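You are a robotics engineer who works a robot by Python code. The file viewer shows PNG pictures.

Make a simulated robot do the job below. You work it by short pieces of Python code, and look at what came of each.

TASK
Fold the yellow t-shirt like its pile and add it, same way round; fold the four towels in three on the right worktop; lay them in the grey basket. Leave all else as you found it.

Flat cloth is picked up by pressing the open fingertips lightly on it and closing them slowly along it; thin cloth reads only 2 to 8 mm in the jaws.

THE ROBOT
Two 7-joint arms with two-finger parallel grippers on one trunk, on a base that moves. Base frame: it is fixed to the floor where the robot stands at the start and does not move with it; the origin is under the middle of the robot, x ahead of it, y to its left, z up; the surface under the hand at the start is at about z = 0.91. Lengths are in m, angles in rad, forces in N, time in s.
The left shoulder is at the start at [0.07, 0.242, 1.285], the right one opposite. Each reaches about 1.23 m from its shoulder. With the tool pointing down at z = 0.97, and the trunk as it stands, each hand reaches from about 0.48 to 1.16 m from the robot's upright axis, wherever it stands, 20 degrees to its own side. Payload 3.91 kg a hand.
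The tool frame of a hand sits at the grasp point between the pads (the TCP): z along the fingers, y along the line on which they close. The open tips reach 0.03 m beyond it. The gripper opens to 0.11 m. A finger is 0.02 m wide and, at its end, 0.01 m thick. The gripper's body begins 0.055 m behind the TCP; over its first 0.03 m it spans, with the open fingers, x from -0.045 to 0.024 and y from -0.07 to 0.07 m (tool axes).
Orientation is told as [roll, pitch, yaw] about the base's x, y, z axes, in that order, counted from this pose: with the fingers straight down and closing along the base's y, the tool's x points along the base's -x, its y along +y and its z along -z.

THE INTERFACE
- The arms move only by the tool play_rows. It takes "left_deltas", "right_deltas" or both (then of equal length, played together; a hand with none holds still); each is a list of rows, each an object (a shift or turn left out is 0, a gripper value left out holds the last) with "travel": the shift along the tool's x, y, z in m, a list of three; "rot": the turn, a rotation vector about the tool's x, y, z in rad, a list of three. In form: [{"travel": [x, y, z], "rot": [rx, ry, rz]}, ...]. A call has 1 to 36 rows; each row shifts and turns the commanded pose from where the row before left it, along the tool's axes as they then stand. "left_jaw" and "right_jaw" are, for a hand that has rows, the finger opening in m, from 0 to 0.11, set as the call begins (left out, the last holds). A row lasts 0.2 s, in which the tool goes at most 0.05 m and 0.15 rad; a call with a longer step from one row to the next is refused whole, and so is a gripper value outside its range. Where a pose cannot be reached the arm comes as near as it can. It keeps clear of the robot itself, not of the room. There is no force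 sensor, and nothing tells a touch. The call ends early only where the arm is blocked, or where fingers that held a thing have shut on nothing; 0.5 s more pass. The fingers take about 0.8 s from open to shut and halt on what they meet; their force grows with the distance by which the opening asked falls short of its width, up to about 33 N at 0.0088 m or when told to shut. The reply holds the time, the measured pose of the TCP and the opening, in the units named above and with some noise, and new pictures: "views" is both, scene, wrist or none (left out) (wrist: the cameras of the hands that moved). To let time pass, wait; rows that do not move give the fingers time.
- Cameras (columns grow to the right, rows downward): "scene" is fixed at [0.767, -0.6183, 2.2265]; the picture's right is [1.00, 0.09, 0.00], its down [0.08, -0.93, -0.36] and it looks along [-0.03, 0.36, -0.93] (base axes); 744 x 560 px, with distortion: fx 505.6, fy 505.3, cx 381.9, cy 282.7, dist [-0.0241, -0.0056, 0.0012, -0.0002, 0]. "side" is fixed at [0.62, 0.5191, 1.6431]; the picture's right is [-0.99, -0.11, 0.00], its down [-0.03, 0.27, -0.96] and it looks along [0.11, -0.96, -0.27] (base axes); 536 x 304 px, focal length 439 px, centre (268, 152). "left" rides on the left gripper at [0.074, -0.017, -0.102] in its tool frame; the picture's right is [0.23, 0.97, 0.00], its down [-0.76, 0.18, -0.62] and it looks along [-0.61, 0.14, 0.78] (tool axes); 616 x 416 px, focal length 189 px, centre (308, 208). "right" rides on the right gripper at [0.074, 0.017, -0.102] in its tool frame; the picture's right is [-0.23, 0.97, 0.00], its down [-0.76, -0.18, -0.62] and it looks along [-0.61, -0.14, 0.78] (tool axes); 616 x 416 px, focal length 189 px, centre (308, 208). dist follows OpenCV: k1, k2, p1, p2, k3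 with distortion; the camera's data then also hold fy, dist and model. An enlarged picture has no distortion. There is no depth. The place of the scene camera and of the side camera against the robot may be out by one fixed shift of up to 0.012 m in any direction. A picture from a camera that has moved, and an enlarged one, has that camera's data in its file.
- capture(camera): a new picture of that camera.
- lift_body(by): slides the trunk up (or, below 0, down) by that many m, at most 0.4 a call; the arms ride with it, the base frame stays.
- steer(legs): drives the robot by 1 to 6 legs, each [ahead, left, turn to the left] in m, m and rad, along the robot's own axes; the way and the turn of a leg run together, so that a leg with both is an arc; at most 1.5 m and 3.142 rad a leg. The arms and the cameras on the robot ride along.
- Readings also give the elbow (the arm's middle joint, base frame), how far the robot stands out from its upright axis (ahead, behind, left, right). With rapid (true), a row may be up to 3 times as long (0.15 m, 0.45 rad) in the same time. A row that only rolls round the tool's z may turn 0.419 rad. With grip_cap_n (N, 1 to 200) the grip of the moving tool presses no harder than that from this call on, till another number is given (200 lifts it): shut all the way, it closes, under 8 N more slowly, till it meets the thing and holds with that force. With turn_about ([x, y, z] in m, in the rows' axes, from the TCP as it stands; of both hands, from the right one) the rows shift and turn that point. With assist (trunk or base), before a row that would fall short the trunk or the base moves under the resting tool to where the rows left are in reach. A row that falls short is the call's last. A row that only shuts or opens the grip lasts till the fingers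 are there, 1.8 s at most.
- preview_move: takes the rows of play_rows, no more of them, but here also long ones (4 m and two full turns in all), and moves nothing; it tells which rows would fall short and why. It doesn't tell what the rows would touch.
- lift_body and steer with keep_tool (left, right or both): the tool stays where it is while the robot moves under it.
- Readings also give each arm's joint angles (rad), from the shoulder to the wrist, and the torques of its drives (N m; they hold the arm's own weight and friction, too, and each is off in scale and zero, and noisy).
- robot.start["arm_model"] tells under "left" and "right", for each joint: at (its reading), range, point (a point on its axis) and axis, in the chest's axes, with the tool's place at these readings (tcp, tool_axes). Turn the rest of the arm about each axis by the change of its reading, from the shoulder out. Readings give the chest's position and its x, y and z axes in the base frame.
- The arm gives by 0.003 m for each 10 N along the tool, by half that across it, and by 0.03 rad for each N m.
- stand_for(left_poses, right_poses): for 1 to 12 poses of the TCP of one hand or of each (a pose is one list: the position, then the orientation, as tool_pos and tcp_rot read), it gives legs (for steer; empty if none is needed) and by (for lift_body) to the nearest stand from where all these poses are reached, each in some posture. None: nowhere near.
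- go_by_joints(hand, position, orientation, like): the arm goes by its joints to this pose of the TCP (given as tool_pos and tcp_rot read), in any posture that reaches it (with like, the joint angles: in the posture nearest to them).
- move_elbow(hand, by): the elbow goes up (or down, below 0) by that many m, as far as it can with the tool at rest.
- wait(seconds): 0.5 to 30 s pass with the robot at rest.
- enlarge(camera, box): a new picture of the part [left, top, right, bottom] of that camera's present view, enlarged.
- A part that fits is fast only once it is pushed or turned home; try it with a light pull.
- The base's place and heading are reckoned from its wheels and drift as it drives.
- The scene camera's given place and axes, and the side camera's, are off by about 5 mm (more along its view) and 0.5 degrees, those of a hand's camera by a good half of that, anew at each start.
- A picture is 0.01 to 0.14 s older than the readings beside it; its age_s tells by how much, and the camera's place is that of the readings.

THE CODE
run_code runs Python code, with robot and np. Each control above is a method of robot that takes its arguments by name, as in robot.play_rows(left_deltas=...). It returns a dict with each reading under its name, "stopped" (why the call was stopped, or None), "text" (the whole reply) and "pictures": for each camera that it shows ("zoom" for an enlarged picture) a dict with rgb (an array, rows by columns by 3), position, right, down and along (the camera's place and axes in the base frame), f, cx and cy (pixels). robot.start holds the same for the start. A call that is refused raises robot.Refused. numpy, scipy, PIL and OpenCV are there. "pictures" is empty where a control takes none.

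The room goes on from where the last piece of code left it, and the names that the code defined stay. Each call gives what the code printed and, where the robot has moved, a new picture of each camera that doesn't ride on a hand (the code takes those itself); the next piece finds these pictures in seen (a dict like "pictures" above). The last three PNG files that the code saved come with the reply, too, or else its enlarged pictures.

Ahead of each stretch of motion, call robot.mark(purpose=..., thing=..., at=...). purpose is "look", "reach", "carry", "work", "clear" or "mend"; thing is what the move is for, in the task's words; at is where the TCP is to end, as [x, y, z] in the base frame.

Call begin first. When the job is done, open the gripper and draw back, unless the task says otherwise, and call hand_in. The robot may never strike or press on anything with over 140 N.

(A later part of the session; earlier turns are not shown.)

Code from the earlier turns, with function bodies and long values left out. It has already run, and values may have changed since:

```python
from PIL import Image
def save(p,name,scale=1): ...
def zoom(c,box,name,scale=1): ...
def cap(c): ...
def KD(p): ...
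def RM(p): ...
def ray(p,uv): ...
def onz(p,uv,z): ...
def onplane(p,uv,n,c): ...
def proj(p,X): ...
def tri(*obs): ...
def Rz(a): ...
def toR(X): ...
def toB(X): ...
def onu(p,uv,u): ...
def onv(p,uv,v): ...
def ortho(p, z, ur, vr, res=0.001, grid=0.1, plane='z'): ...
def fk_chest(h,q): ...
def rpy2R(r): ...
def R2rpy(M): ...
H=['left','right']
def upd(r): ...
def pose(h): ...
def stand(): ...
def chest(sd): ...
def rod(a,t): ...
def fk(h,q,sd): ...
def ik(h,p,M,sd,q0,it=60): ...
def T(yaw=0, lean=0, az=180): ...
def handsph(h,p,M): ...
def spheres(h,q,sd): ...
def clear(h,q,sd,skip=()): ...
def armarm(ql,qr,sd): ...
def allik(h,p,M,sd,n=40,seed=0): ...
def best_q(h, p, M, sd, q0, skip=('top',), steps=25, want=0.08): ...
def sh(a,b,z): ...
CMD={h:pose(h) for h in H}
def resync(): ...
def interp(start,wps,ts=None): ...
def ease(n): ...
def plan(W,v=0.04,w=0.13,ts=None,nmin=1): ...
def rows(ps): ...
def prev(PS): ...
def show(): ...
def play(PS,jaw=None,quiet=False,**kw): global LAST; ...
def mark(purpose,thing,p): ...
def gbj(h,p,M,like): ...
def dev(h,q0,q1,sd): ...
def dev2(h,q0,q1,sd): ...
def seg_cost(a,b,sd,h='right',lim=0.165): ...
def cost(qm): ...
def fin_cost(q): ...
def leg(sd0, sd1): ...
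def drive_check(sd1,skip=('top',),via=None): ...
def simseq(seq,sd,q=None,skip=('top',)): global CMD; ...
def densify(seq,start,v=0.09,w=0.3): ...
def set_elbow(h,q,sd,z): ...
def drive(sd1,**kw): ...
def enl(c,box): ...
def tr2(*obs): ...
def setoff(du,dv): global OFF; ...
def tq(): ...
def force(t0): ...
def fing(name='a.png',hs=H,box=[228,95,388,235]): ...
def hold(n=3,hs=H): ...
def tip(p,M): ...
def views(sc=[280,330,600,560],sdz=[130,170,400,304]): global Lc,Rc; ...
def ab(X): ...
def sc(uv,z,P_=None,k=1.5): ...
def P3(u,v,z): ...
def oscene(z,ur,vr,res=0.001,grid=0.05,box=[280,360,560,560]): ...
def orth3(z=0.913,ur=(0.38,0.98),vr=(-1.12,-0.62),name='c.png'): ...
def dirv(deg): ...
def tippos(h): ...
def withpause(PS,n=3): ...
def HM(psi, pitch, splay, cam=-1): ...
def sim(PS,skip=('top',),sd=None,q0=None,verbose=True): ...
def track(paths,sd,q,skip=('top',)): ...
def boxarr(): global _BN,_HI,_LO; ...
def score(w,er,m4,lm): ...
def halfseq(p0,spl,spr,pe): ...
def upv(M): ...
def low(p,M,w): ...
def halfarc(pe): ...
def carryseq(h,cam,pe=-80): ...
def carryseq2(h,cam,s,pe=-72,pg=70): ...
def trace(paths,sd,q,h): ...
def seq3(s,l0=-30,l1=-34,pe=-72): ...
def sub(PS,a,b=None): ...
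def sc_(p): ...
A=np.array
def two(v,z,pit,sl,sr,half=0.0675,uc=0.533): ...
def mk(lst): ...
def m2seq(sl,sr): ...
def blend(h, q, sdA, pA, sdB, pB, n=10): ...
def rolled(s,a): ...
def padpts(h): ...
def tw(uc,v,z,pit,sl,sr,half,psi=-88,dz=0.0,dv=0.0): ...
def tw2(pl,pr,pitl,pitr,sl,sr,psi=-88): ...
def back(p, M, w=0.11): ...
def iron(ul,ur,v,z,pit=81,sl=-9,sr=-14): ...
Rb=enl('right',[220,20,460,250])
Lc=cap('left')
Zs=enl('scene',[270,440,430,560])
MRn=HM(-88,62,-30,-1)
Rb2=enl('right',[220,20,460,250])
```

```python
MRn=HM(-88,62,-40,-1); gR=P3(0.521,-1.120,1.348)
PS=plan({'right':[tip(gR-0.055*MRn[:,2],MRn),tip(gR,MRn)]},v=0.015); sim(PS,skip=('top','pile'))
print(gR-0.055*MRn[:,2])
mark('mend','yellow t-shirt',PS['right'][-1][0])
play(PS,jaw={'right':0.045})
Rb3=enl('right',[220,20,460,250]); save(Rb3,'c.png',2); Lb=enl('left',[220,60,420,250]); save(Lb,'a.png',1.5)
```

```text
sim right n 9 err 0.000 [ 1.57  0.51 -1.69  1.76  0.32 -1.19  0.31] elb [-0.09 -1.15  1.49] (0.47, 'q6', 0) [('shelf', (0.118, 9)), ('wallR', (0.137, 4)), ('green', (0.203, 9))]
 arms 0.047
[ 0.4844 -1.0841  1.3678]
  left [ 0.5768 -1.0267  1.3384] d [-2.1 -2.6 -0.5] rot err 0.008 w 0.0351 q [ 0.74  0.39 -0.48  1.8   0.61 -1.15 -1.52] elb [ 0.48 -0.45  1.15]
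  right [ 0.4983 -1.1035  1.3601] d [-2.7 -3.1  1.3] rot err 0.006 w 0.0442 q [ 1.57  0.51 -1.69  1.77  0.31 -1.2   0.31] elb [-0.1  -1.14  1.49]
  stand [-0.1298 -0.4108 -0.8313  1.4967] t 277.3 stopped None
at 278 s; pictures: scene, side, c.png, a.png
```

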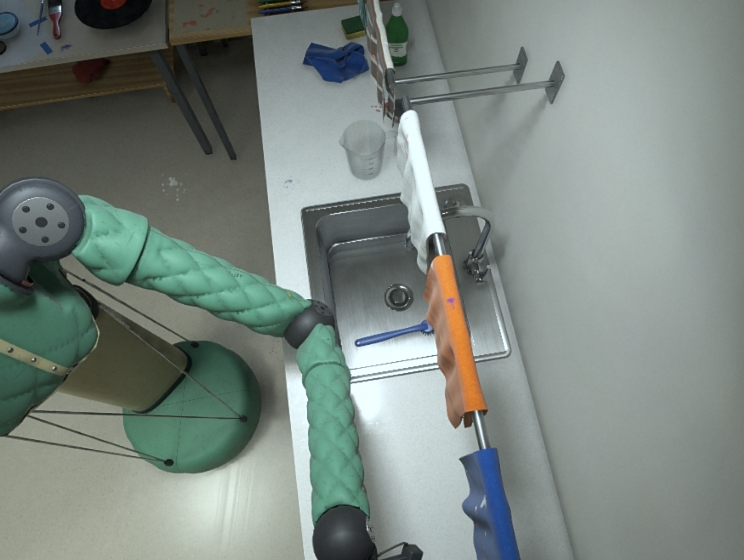

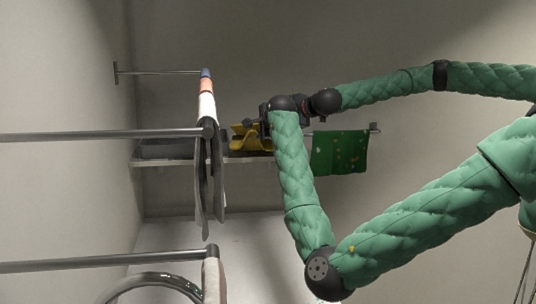

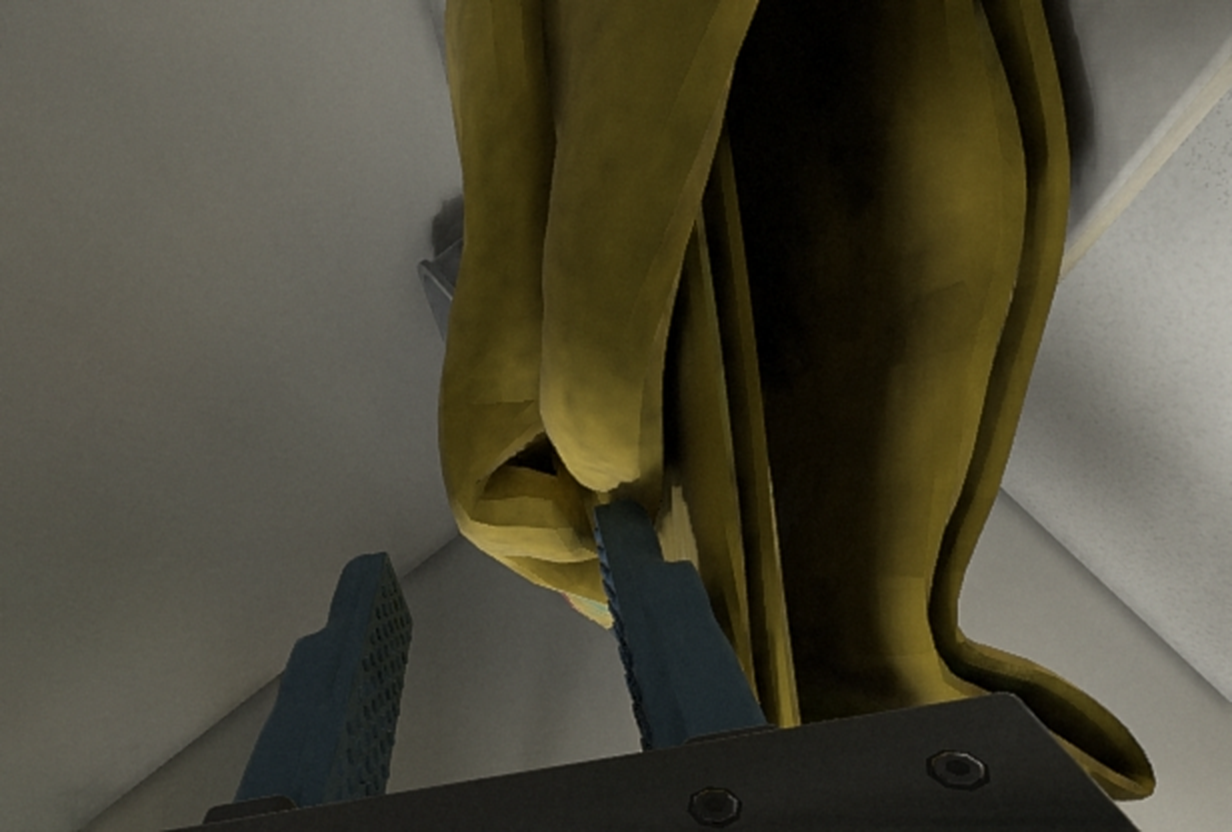

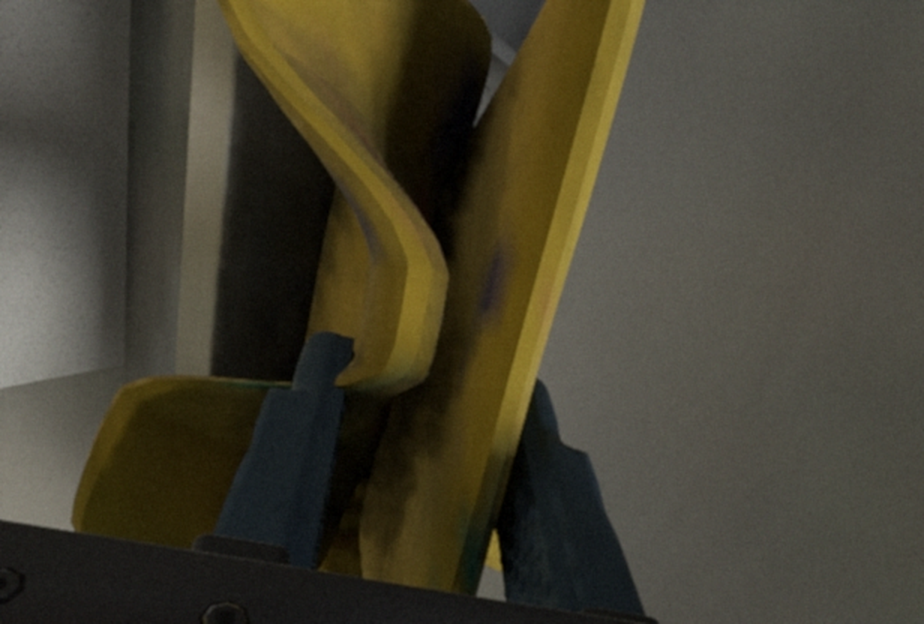

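```python
pr=tippos('right')
W={'right':[tip(pr-0.04*MRn[:,2]+P3(0,0,0.005),MRn),tip(P3(0.45,-1.07,1.385),HM(-88,55,-36,-1)),tip(P3(0.43,-1.07,1.385),HM(-88,48,-32,-1))]}
PS=plan(W,v=0.02); mark('mend','pile of t-shirts',P3(0.53,-1.06,1.243)); play(PS,quiet=True)
MLq=HM(-86,86,-9,1)
W={'left':[tip(P3(0.566,-1.028,1.305),HM(-87,69,-9,1)),tip(P3(0.545,-1.012,1.27),HM(-86,80,-9,1)),tip(P3(0.533,-1.015,1.2435),MLq)]}
PS=plan(W,v=0.012,w=0.06); sim(PS,skip=('top','pile'))
play(PS,jaw={'left':0.0},grip_cap_n=22)
Lb=enl('left',[160,0,440,260]); save(Lb,'a.png',1.5); Zd=enl('side',[215,110,325,195]); save(Zd,'b.png',2); Rc=cap('right'); save(Rc,'c.png',2)
```

```text
sim left n 13 err 0.000 [ 0.4   0.33 -0.4   1.9   0.45 -0.6  -1.52] elb [ 0.38 -0.37  1.03] (0.59, 'q4', 9) [('blue', (0.042, 0)), ('top*', (0.062, 13)), ('rail', (0.125, 0))]
 arms 0.088
  left [ 0.5241 -0.988   1.2469] d [-2.2 -2.1  1.3] rot err 0.013 w 0.0345 q [ 0.4   0.33 -0.39  1.91  0.44 -0.6  -1.52] elb [ 0.37 -0.36  1.03]
  right [ 0.4113 -1.054   1.4018] d [-2.1 -2.3 -0.2] rot err 0.007 w 0.0449 q [ 1.62  0.59 -1.59  1.97  0.65 -1.41  0.34] elb [-0.15 -1.16  1.52]
  stand [-0.1298 -0.4108 -0.8313  1.4938] t 283.8 stopped None
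at 285 s; pictures: scene, side, a.png, b.png, c.png
```

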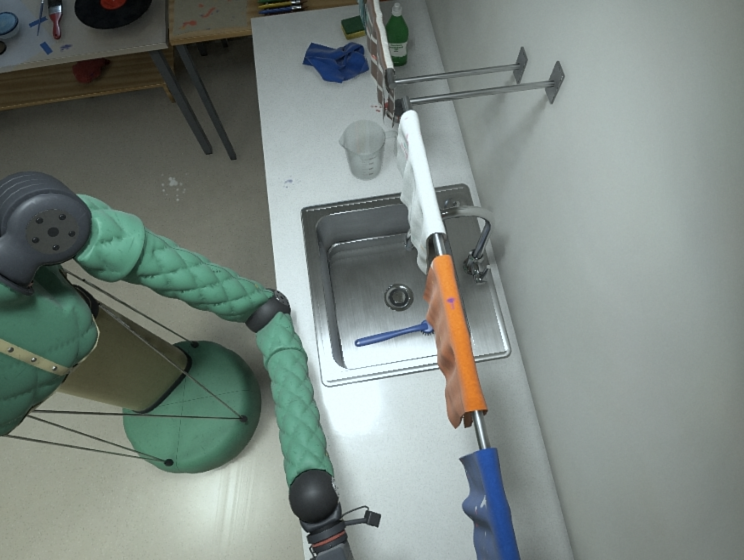

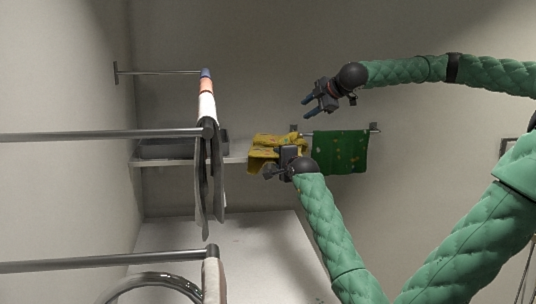

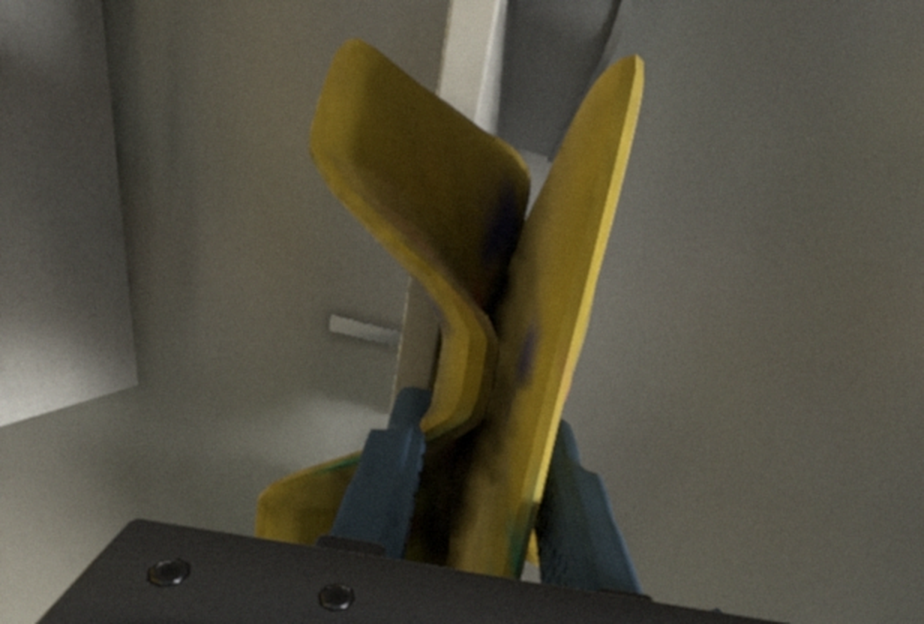

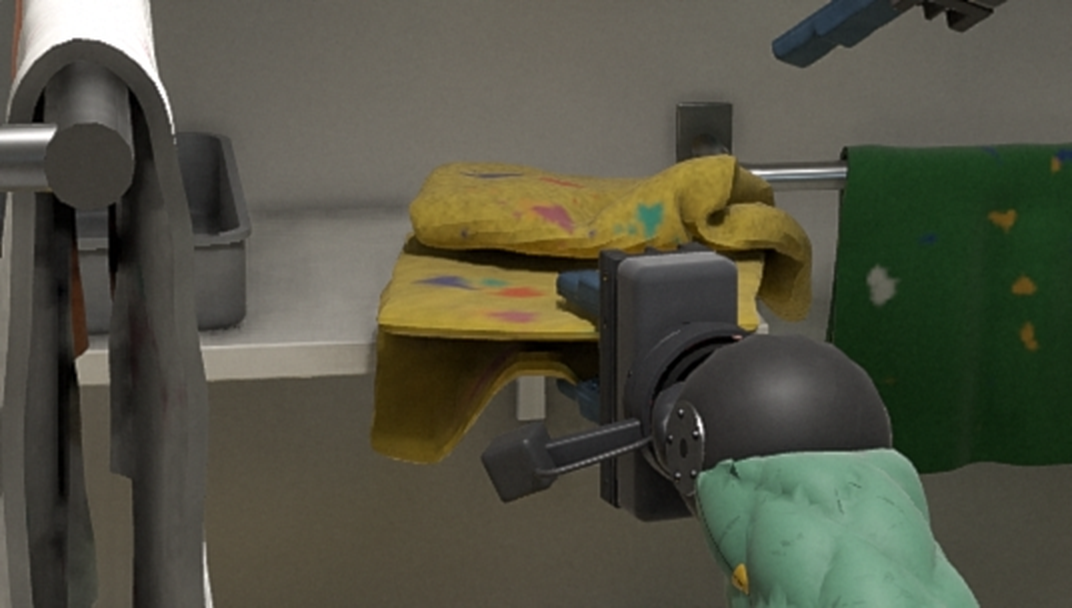

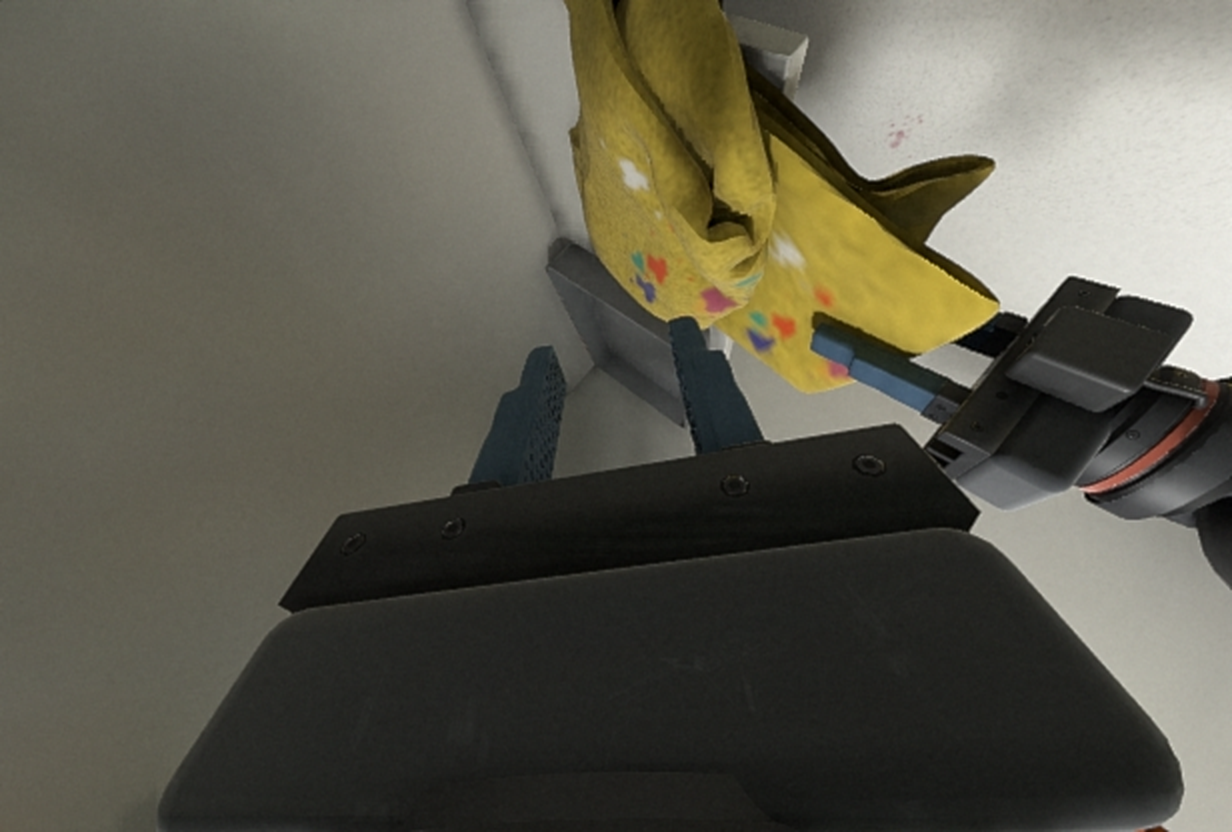

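```python
Rz1=enl('right',[250,0,530,230]); save(Rz1,'a.png',2)
Image.fromarray(np.hstack([ortho(Rc,1.257,(0.33,0.70),(-1.36,-0.92),res=0.0007,grid=0.05),ortho(Rc,1.285,(0.33,0.70),(-1.36,-0.92),res=0.0007,grid=0.05)])).save('b.png')
for nm,uv in [('nose -u',(997,305)),('side',(772,135)),('nose +u',(805,392)),('white',(787,250)),('red',(783,327))]: print(nm,toR(onz(Rc,A(uv)/2,1.257)).round(3))
for nm,uv in [('teal',(748,283)),('pink',(716,298)),('white',(633,175)),('red',(657,267))]: print('new',nm,toR(onz(Rc,A(uv)/2,1.285)).round(3))
```

```text
nose -u [ 0.462 -0.968  1.257]
side [ 0.43  -1.089  1.257]
nose +u [ 0.628 -1.005  1.257]
white [ 0.488 -1.064  1.257]
red [ 0.558 -1.046  1.257]
new teal [ 0.492 -1.07   1.285]
new pink [ 0.523 -1.089  1.285]
new white [ 0.456 -1.153  1.285]
new red [ 0.527 -1.141  1.285]
at 287 s; pictures: a.png, b.png
```

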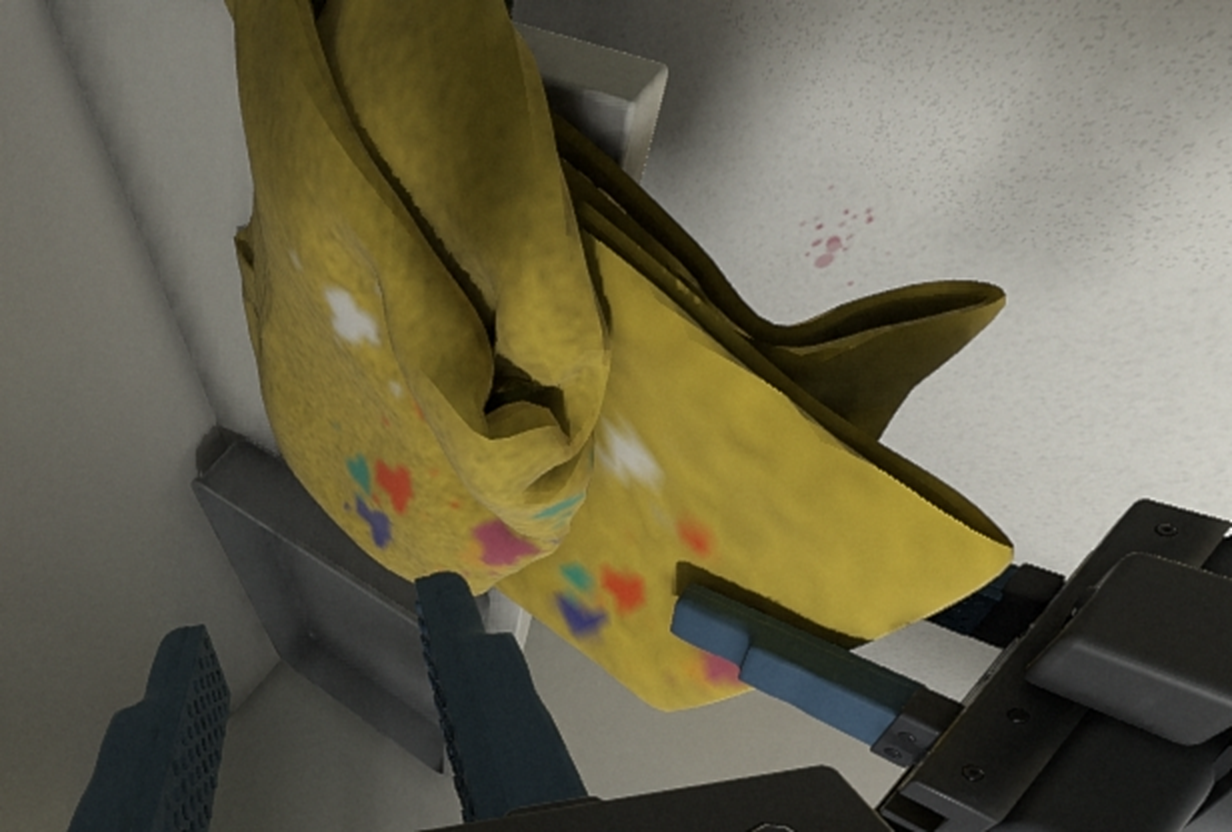

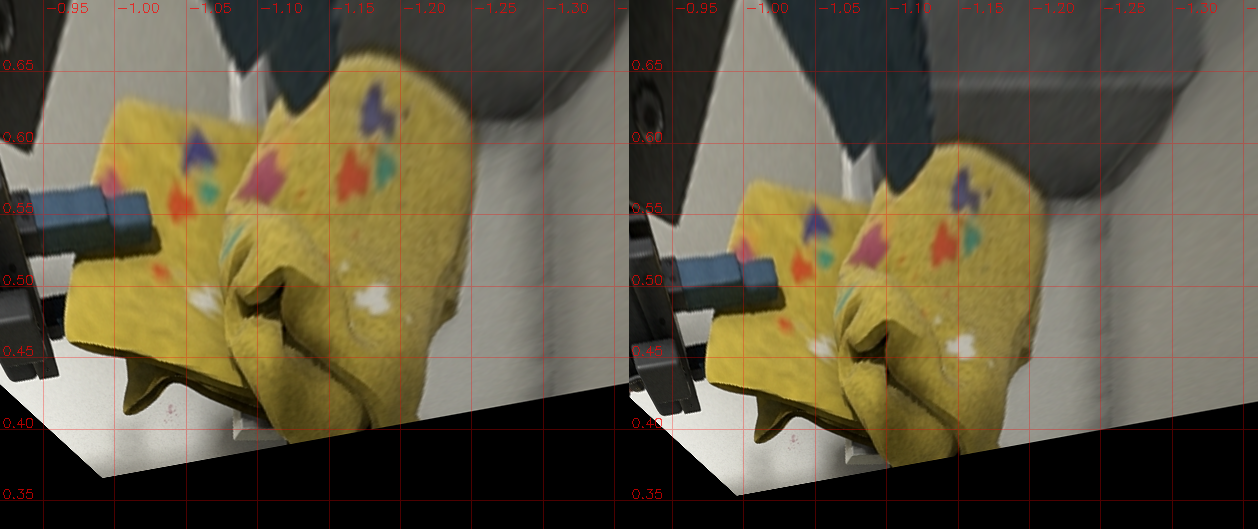

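```python
Mpin3=HM(-95,18,-10,-1)
PS=plan({'right':[tip(P3(0.485,-1.115,1.365),HM(-92,28,-18,-1)),tip(P3(0.512,-1.128,1.315),Mpin3),tip(P3(0.512,-1.128,1.284),Mpin3)]},v=0.02,w=0.1); sim(PS,skip=('top','pile'))
mark('mend','pile of t-shirts',PS['right'][-1][0])
play(PS,jaw={'right':0.002})
for z in (1.278,1.274,1.270,1.266):
    play(plan({'right':[tip(P3(0.512,-1.128,z),Mpin3)]},v=0.008),quiet=True)
    dz=pose('right')[0][2]-CMD['right'][0][2]; print(z,round(dz*1000,1))
    if dz>0.0012: break
Zd=enl('side',[215,110,325,195]); save(Zd,'b.png',2); Rc=cap('right'); save(Rc,'c.png',2)
```

```text
sim right n 13 err 0.000 [ 1.53  0.36 -1.51  1.39  1.17 -1.53  0.26] elb [-0.02 -1.12  1.47] (0.46, 'q6', 11) [('wallR', (0.131, 0)), ('shelf', (0.134, 13)), ('basket', (0.157, 13))]
 arms 0.099
  left [ 0.5245 -0.9879  1.2465] d [-1.8 -2.   0.9] rot err 0.010 w 0.0347 q [ 0.4   0.33 -0.39  1.91  0.45 -0.6  -1.53] elb [ 0.37 -0.36  1.03]
  right [ 0.5042 -1.1215  1.312 ] d [-3.4 -3.1 -0.1] rot err 0.001 w 0.0 q [ 1.53  0.36 -1.5   1.4   1.17 -1.53  0.26] elb [-0.03 -1.12  1.48]
  stand [-0.1298 -0.4108 -0.8313  1.4941] t 290.5 stopped None
1.278 0.1
1.274 -0.3
1.27 2.4
at 293 s; pictures: scene, side, b.png, c.png
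```

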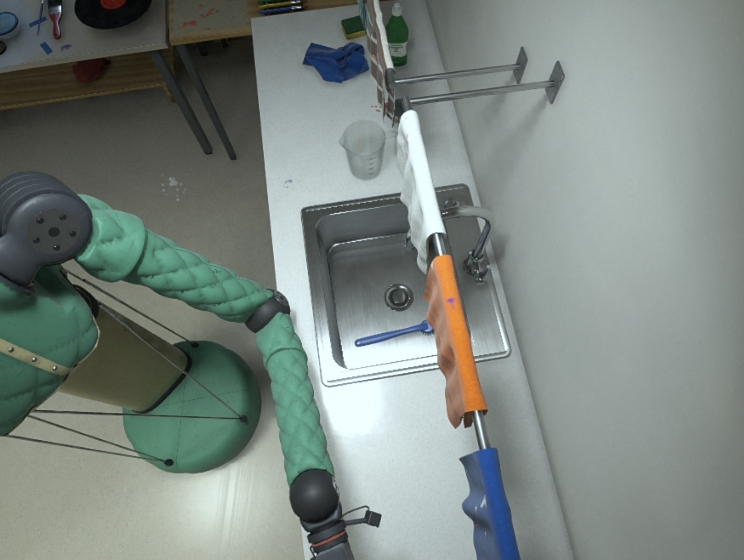

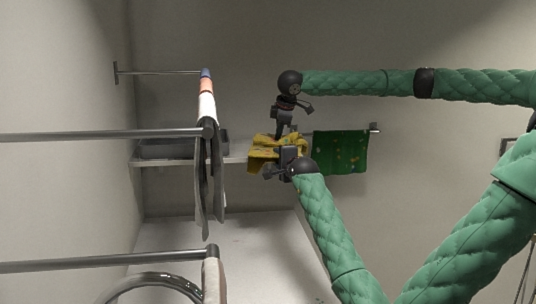

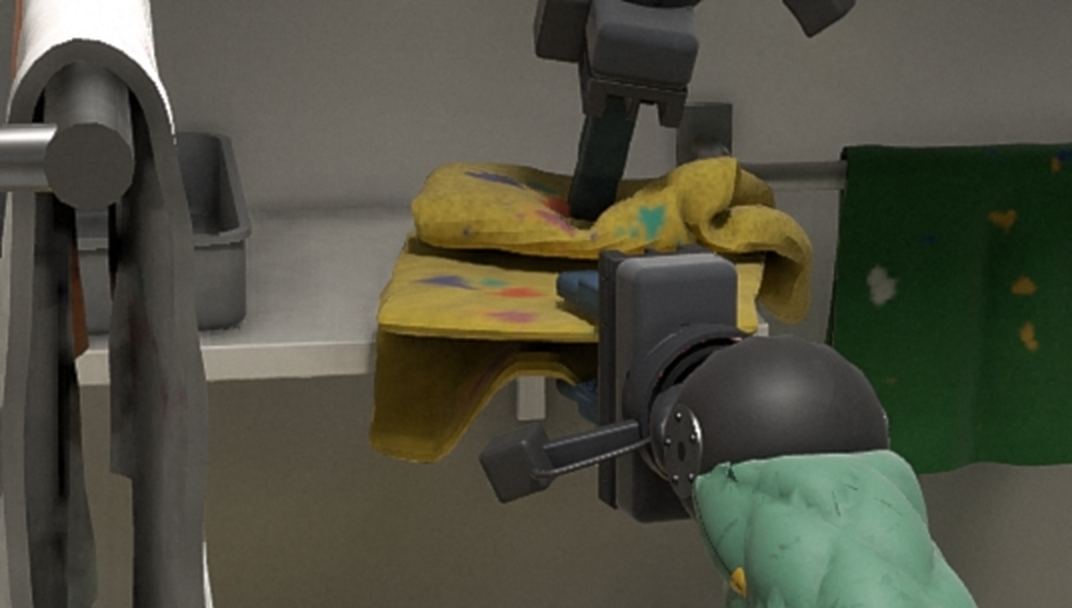

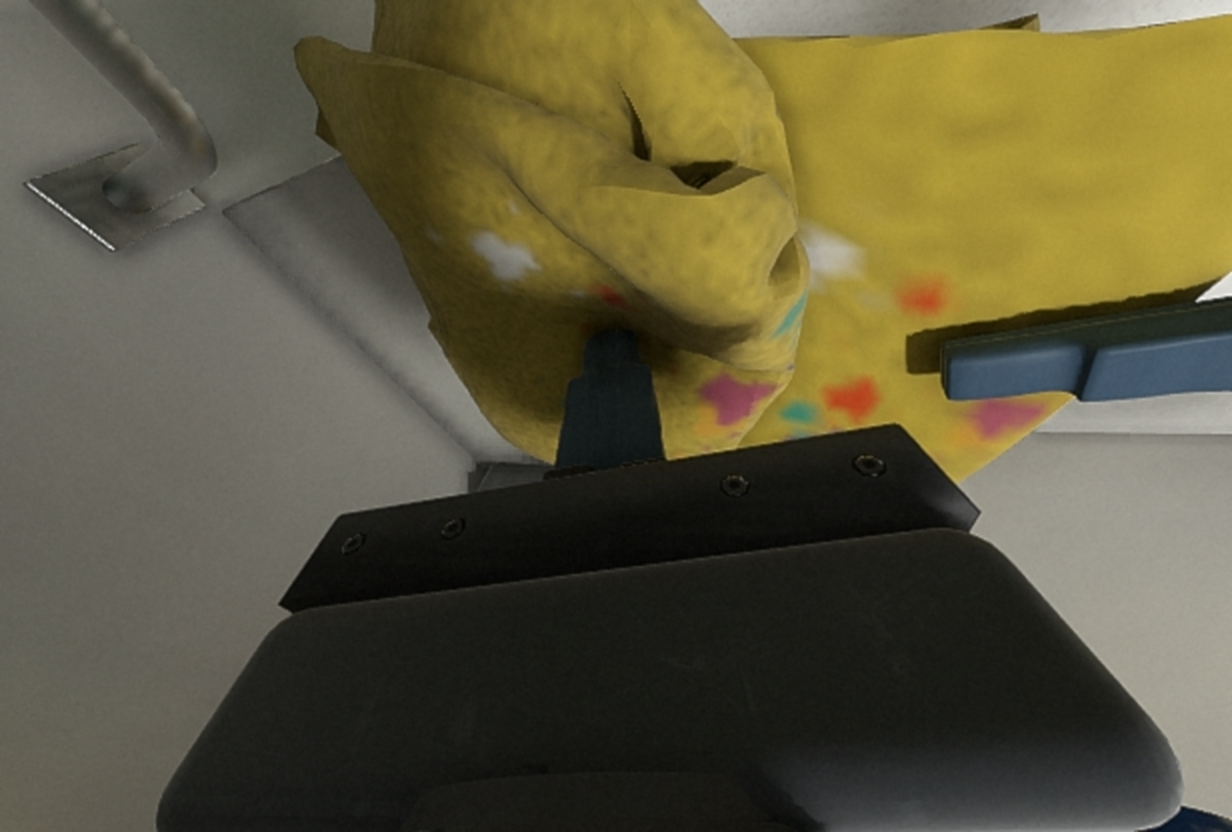

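```python
def rigid(c,ang,d,hs=H,base=None):
    Rr=Rz(np.radians(ang)); b=CMD if base is None else base
    return {h:(c+Rr@(b[h][0]-c)+np.array(d),Rr@b[h][1]) for h in hs}
c=P3(0.532,-1.01,0)
CMD['right']=(CMD['right'][0]+P3(0,0,0.0),CMD['right'][1])
W=mk([rigid(c,9,(0,-0.012,0)),rigid(c,16,(0,-0.035,0)),rigid(c,17,(0,-0.07,0))])
W['right']=[(p+P3(0,0,0.0008),M) for p,M in W['right']]
PS=plan(W,v=0.009,w=0.04); sim(PS,skip=('top','pile'))
mark('mend','pile of t-shirts',PS['left'][-1][0])
play(PS)
Lb=enl('left',[160,0,440,260]); save(Lb,'a.png',1.5); Zd=enl('side',[215,110,325,195]); save(Zd,'b.png',2); Rc=cap('right'); save(Rc,'c.png',2)
```

```text
sim left n 16 err 0.000 [ 0.4  -0.04 -0.27  1.79 -0.08 -0.67 -1.45] elb [ 0.24 -0.5   1.01] (0.36, 'q2', 16) [('top*', (0.051, 3)), ('shelf', (0.078, 16)), ('blue', (0.138, 0))]
 sim right n 16 err 0.000 [ 1.51  0.33 -1.49  1.18  1.22 -1.37 -0.2 ] elb [-0.   -1.11  1.46] (0.49, 'q6', 0) [('shelf', (0.109, 13)), ('wallR', (0.114, 16)), ('basket', (0.129, 16))]
 arms 0.092
  left [ 0.518  -1.0496  1.251 ] d [-1.4  9.   5.4] rot err 0.009 w 0.0339 q [ 0.39 -0.02 -0.28  1.81 -0.06 -0.69 -1.45] elb [ 0.24 -0.49  1.01]
  right [ 0.5388 -1.1902  1.3016] d [-1.5  0.6  2.7] rot err 0.003 w 0.0 q [ 1.52  0.33 -1.5   1.17  1.23 -1.37 -0.2 ] elb [-0.01 -1.11  1.47]
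  stand [-0.1298 -0.4107 -0.8313  1.4941] t 297.3 stopped None
at 298 s; pictures: scene, side, a.png, b.png, c.png
```

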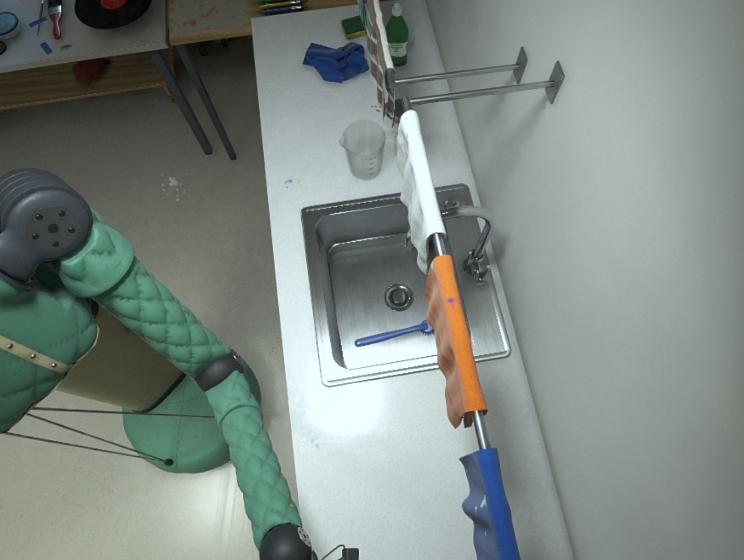

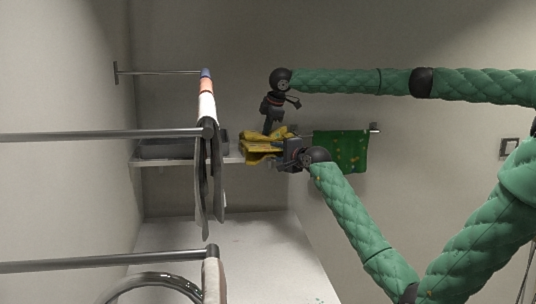

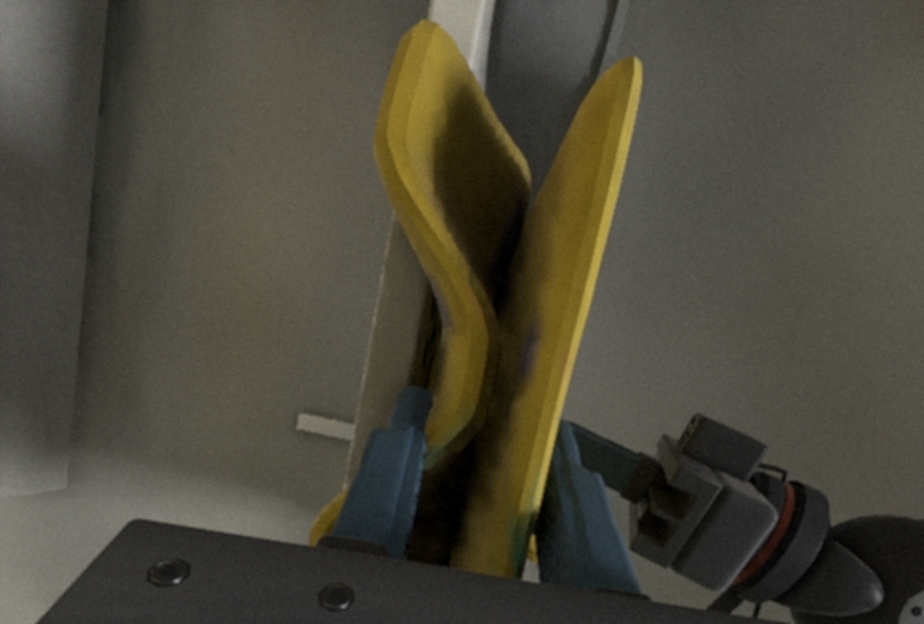

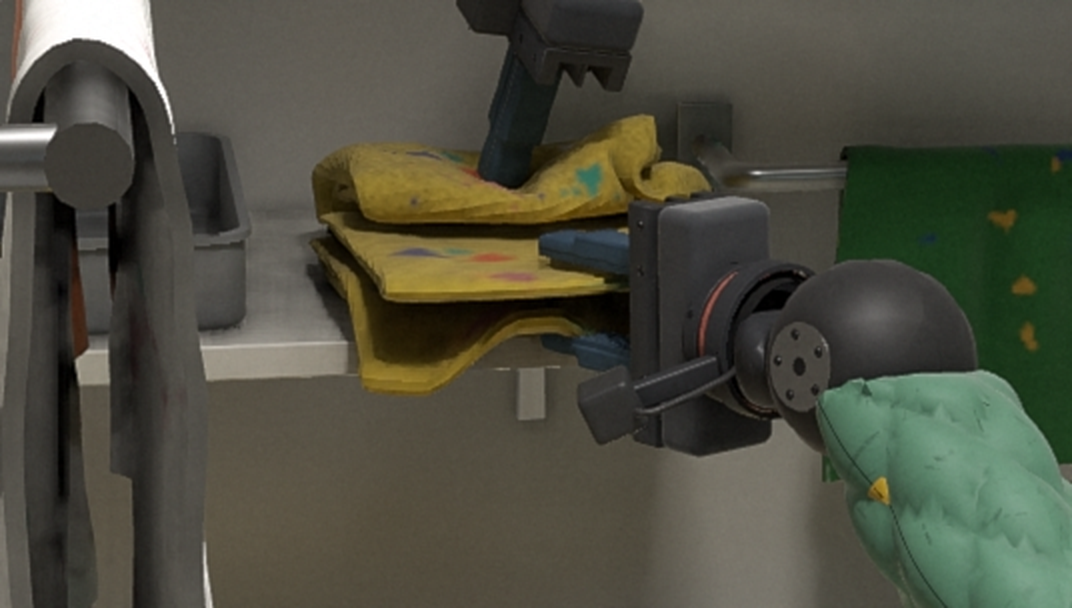

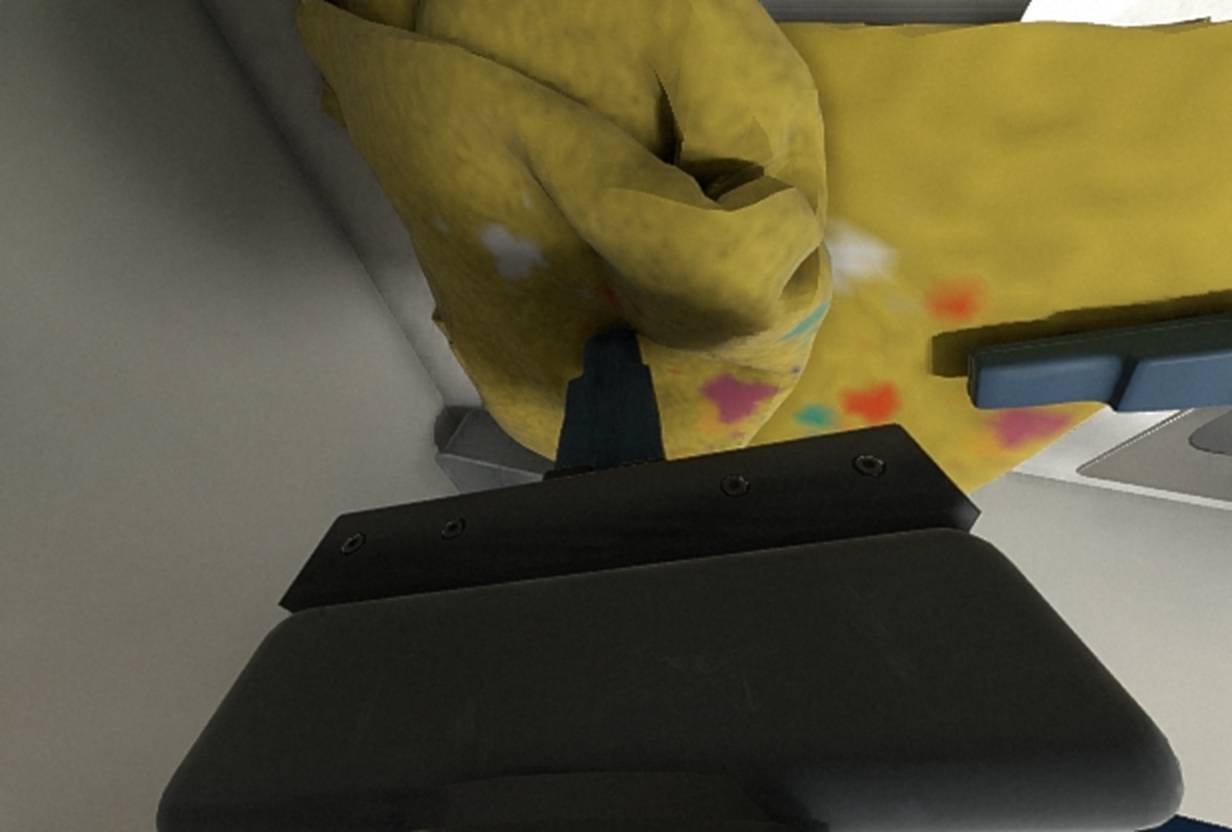

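```python
Ra=enl('right',[220,0,480,260]); save(Ra,'a.png',1.8)
pr=tippos('right'); pl=tippos('left'); Mlc=CMD['left'][1]
Mpk=HM(-88,24,-18,-1)
W={'right':[tip(pr+P3(0,0,0.035),CMD['right'][1]),tip(P3(0.515,-1.17,1.345),HM(-84,21,-14,-1)),tip(P3(0.488,-1.145,1.355),Mpk)],
   'left':[tip(pl+P3(0,0.006,0.005),Mlc),tip(pl+P3(0,0.007,0.007),Mlc),tip(pl+P3(0,0.007,0.008),Mlc)]}
PS=plan(W,v=0.018,w=0.08); sim(PS,skip=('top','pile'))
mark('mend','yellow t-shirt',PS['right'][-1][0])
play(sub(PS,0,3),quiet=True); Ra2=enl('right',[220,0,480,260]); save(Ra2,'a.png',1.8)
play(sub(PS,3),jaw={'right':0.06})
Rb=enl('right',[220,0,480,260]); save(Rb,'c.png',1.8); Zd=enl('side',[215,110,325,195]); save(Zd,'b.png',2)
```

```text
sim right n 11 err 0.000 [ 1.58  0.47 -1.48  1.54  1.11 -1.42  0.15] elb [-0.07 -1.14  1.5 ] (0.58, 'q6', 8) [('shelf', (0.109, 0)), ('wallR', (0.114, 3)), ('basket', (0.129, 0))]
 sim left n 11 err 0.000 [ 0.4  -0.03 -0.27  1.81 -0.07 -0.69 -1.45] elb [ 0.25 -0.5   1.01] (0.36, 'q2', 0) [('shelf', (0.078, 0)), ('top*', (0.109, 4)), ('blue', (0.171, 8))]
 arms 0.086
  left [ 0.5165 -1.0537  1.2541] d [-3.  -2.2  0.5] rot err 0.005 w 0.0343 q [ 0.4  -0.02 -0.28  1.82 -0.07 -0.7  -1.45] elb [ 0.24 -0.49  1.01]
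  right [ 0.4758 -1.1359  1.3808] d [-2.6 -2.2 -0.3] rot err 0.003 w 0.0603 q [ 1.59  0.47 -1.48  1.55  1.11 -1.43  0.16] elb [-0.09 -1.14  1.51]
  stand [-0.1298 -0.4108 -0.8313  1.4935] t 305.8 stopped None
at 306 s; pictures: scene, side, a.png, c.png, b.png
```

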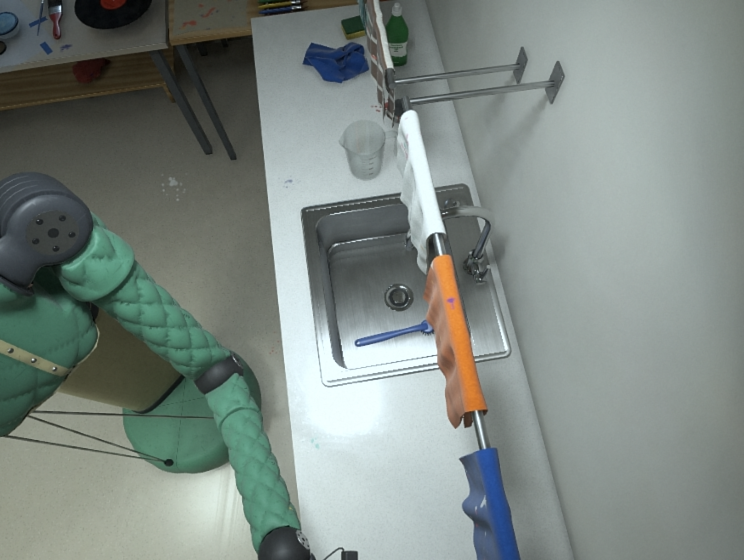

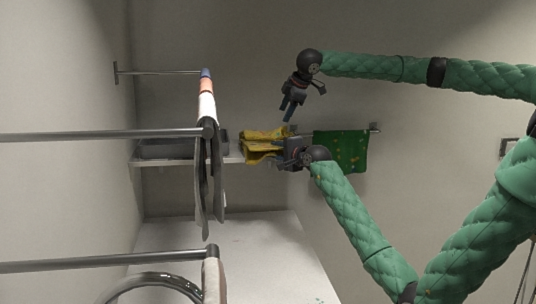

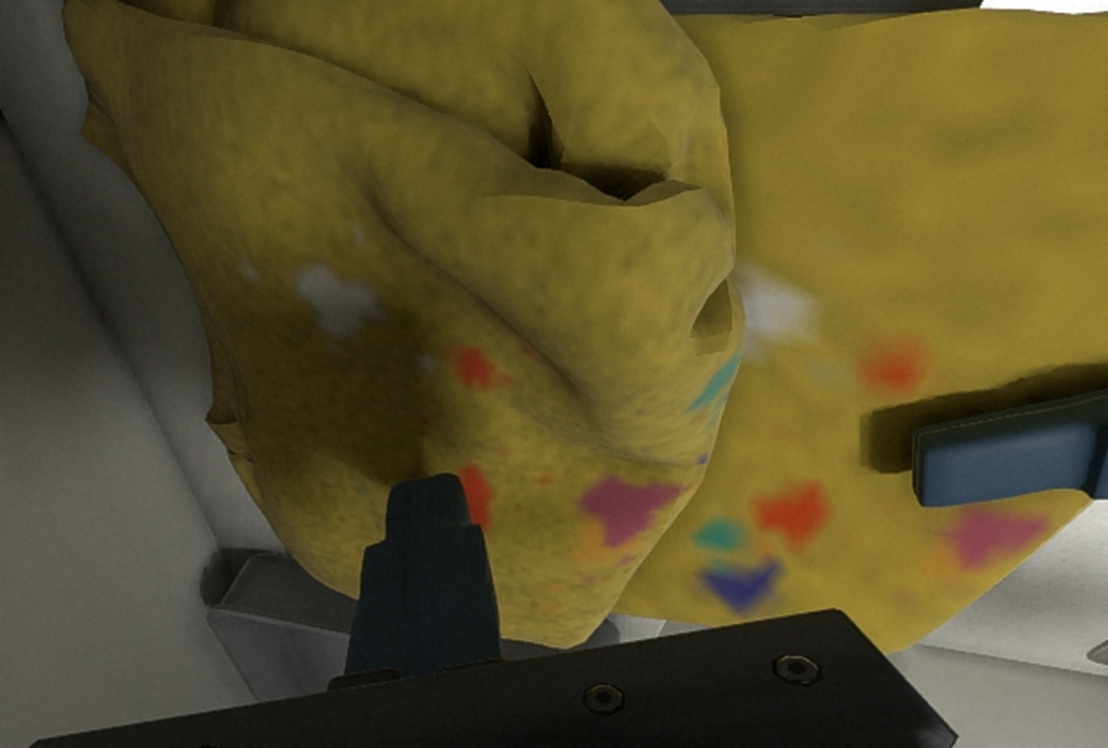

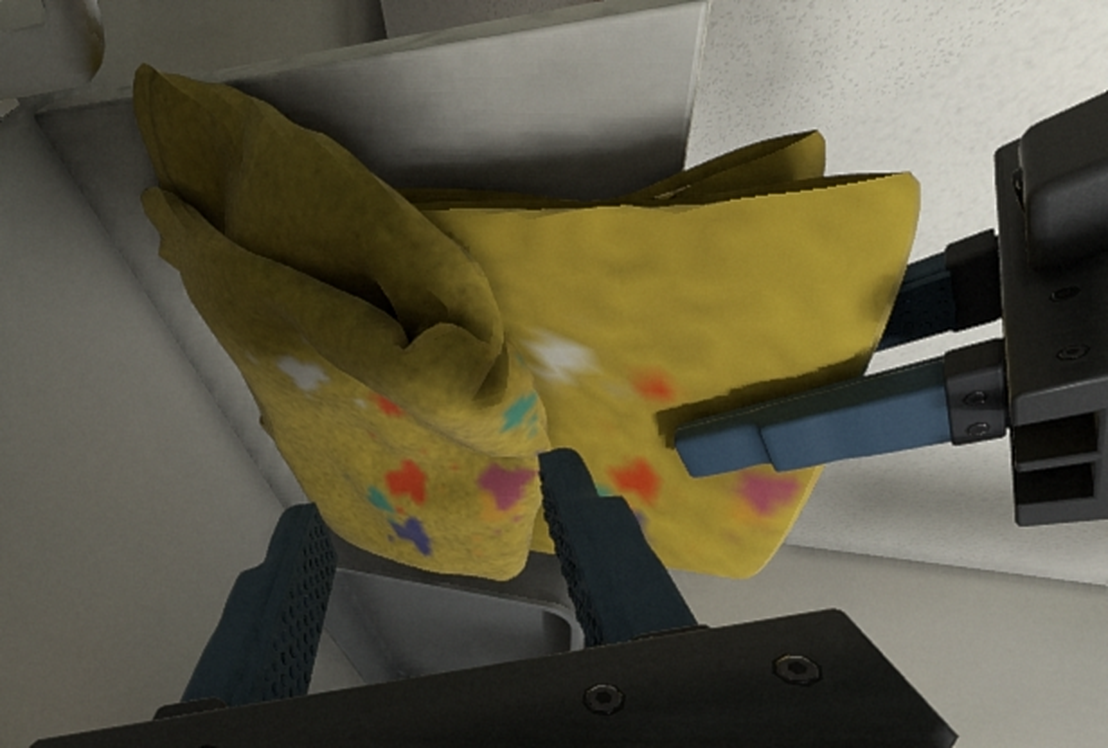

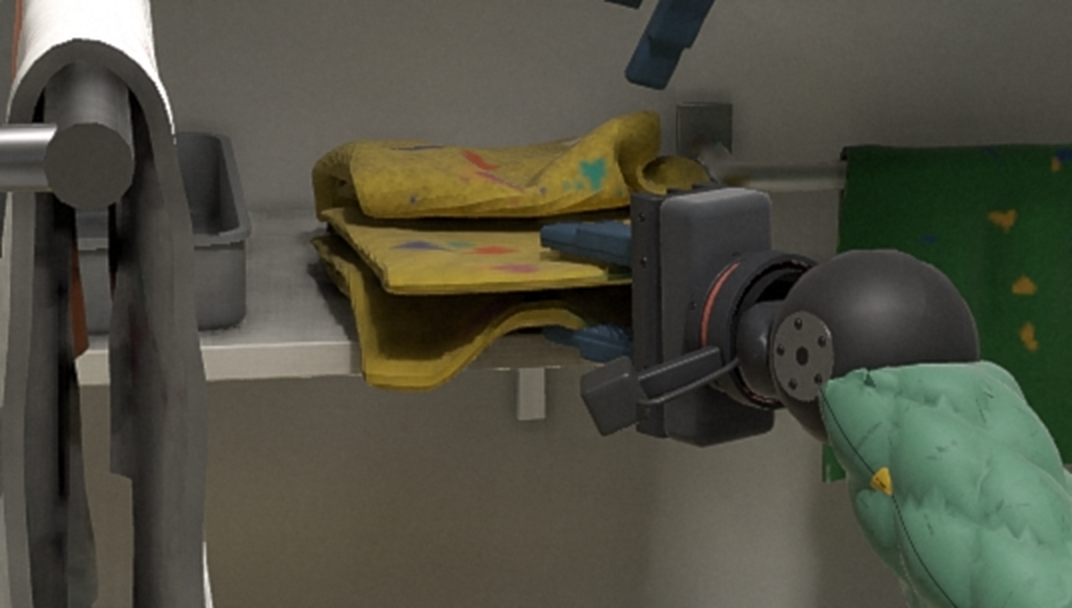

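```python
for nm,a,b in [('peak',(622,205),(403,349)),('peak2',(690,187),(440,325)),('dent',(708,320),(487,385)),('teal',(718,388),(520,412)),('pink',(625,510),(505,487)),('white',(340,300),(302,373)),('small red',(477,368),(388,405)),('mid white',(775,305),(562,357)),('mid red s',(893,368),(655,385)),('mid red',(793,513),(635,482)),('mid pink',(990,538),(770,492)),('+u nose',(578,645),(510,579)),('belly',(715,85),(480,270))]:
    print(nm,tr2((Ra2,A(a)/1.8),(Rb,A(b)/1.8)))
for nm,uv in [('nose -u',(915,178)),('nose +u',(750,576)),('side',(430,208))]: print('mid',nm,toR(onz(Rb,A(uv)/1.8,1.262)).round(3))
for nm,uv in [('hem corner',(143,66)),('chest corner',(148,188))]: print(nm,[toR(onz(Rb,A(uv)/1.8,z)).round(3) for z in(1.225,1.25)])
```

```text
peak (array([ 0.4687, -1.171 ,  1.3097]), [0.0012, 0.0012])
peak2 (array([ 0.4677, -1.1616,  1.3003]), [0.0021, 0.0021])
dent (array([ 0.4895, -1.1509,  1.2973]), [0.001, 0.001])
teal (array([ 0.5063, -1.1426,  1.2898]), [0.0012, 0.0012])
pink (array([ 0.5466, -1.1521,  1.2883]), [0.0001, 0.0001])
white (array([ 0.4957, -1.229 ,  1.2895]), [0.0015, 0.0015])
small red (array([ 0.509 , -1.1961,  1.2885]), [0.0012, 0.0012])
mid white (array([ 0.498 , -1.1326,  1.2686]), [0.0005, 0.0005])
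mid red s (array([ 0.5116, -1.1001,  1.2634]), [0.0007, 0.0007])
mid red (array([ 0.5572, -1.1014,  1.2664]), [0.0003, 0.0003])
mid pink (array([ 0.556 , -1.0503,  1.2653]), [0.0001, 0.0001])
+u nose (array([ 0.6096, -1.1531,  1.2931]), [0.0005, 0.0005])
belly (array([ 0.4624, -1.1579,  1.2753]), [0.0011, 0.0011])
mid nose -u [ 0.45  -1.05   1.262]
mid nose +u [ 0.618 -1.041  1.262]
mid side [ 0.451 -1.176  1.262]
hem corner [array([ 0.417, -1.297,  1.225]), array([ 0.412, -1.273,  1.25 ])]
chest corner [array([ 0.454, -1.325,  1.225]), array([ 0.445, -1.299,  1.25 ])]
at 306 s; pictures: none, as the robot has not moved
```

```python
Mpk=HM(-88,15,-16,-1); g=P3(0.488,-1.165,1.291)
mark('mend','yellow t-shirt',tip(g,Mpk)[0])
PS=plan({'right':[tip(g+P3(-0.004,0.008,0.03),Mpk),tip(g,Mpk)]},v=0.014); sim(PS,skip=('top','pile'))
play(PS,jaw={'right':0.062}); Ra=enl('right',[220,40,440,260]); save(Ra,'a.png',1.5)
PS=plan({'right':[tip(g+P3(0,0,-0.0075),Mpk)]},v=0.002); PS={'right':PS['right']+[PS['right'][-1]]*4}
play(PS,jaw={'right':0.0},grip_cap_n=25)
Rb=enl('right',[220,40,440,260]); save(Rb,'c.png',1.5); Zd=enl('side',[215,110,325,195]); save(Zd,'b.png',2)
```

```text
sim right n 8 err 0.000 [ 1.51  0.47 -1.46  1.44  1.22 -1.38  0.08] elb [-0.07 -1.14  1.46] (0.58, 'q6', 0) [('shelf', (0.131, 8)), ('grail', (0.141, 8)), ('wallR', (0.144, 8))]
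 arms 0.067
  left [ 0.5164 -1.0541  1.2542] d [-3.1 -2.6  0.6] rot err 0.004 w 0.0343 q [ 0.39 -0.02 -0.28  1.82 -0.07 -0.7  -1.45] elb [ 0.24 -0.49  1.01]
  right [ 0.4773 -1.1605  1.3188] d [-2.2 -2.6 -0.1] rot err 0.006 w 0.0603 q [ 1.51  0.47 -1.46  1.44  1.21 -1.4   0.09] elb [-0.08 -1.14  1.47]
  stand [-0.1298 -0.4108 -0.8313  1.4967] t 308.6 stopped None
  left [ 0.5164 -1.0544  1.2544] d [-3.  -2.8  0.8] rot err 0.007 w 0.0342 q [ 0.39 -0.02 -0.28  1.82 -0.07 -0.7  -1.45] elb [ 0.24 -0.49  1.01]
  right [ 0.477  -1.1602  1.3124] d [-2.5 -2.3  1. ] rot err 0.005 w 0.0076 q [ 1.5   0.47 -1.46  1.44  1.21 -1.39  0.09] elb [-0.08 -1.14  1.47]
  stand [-0.1298 -0.4108 -0.8313  1.4968] t 312.6 stopped None
at 313 s; pictures: scene, side, a.png, c.png, b.png
```

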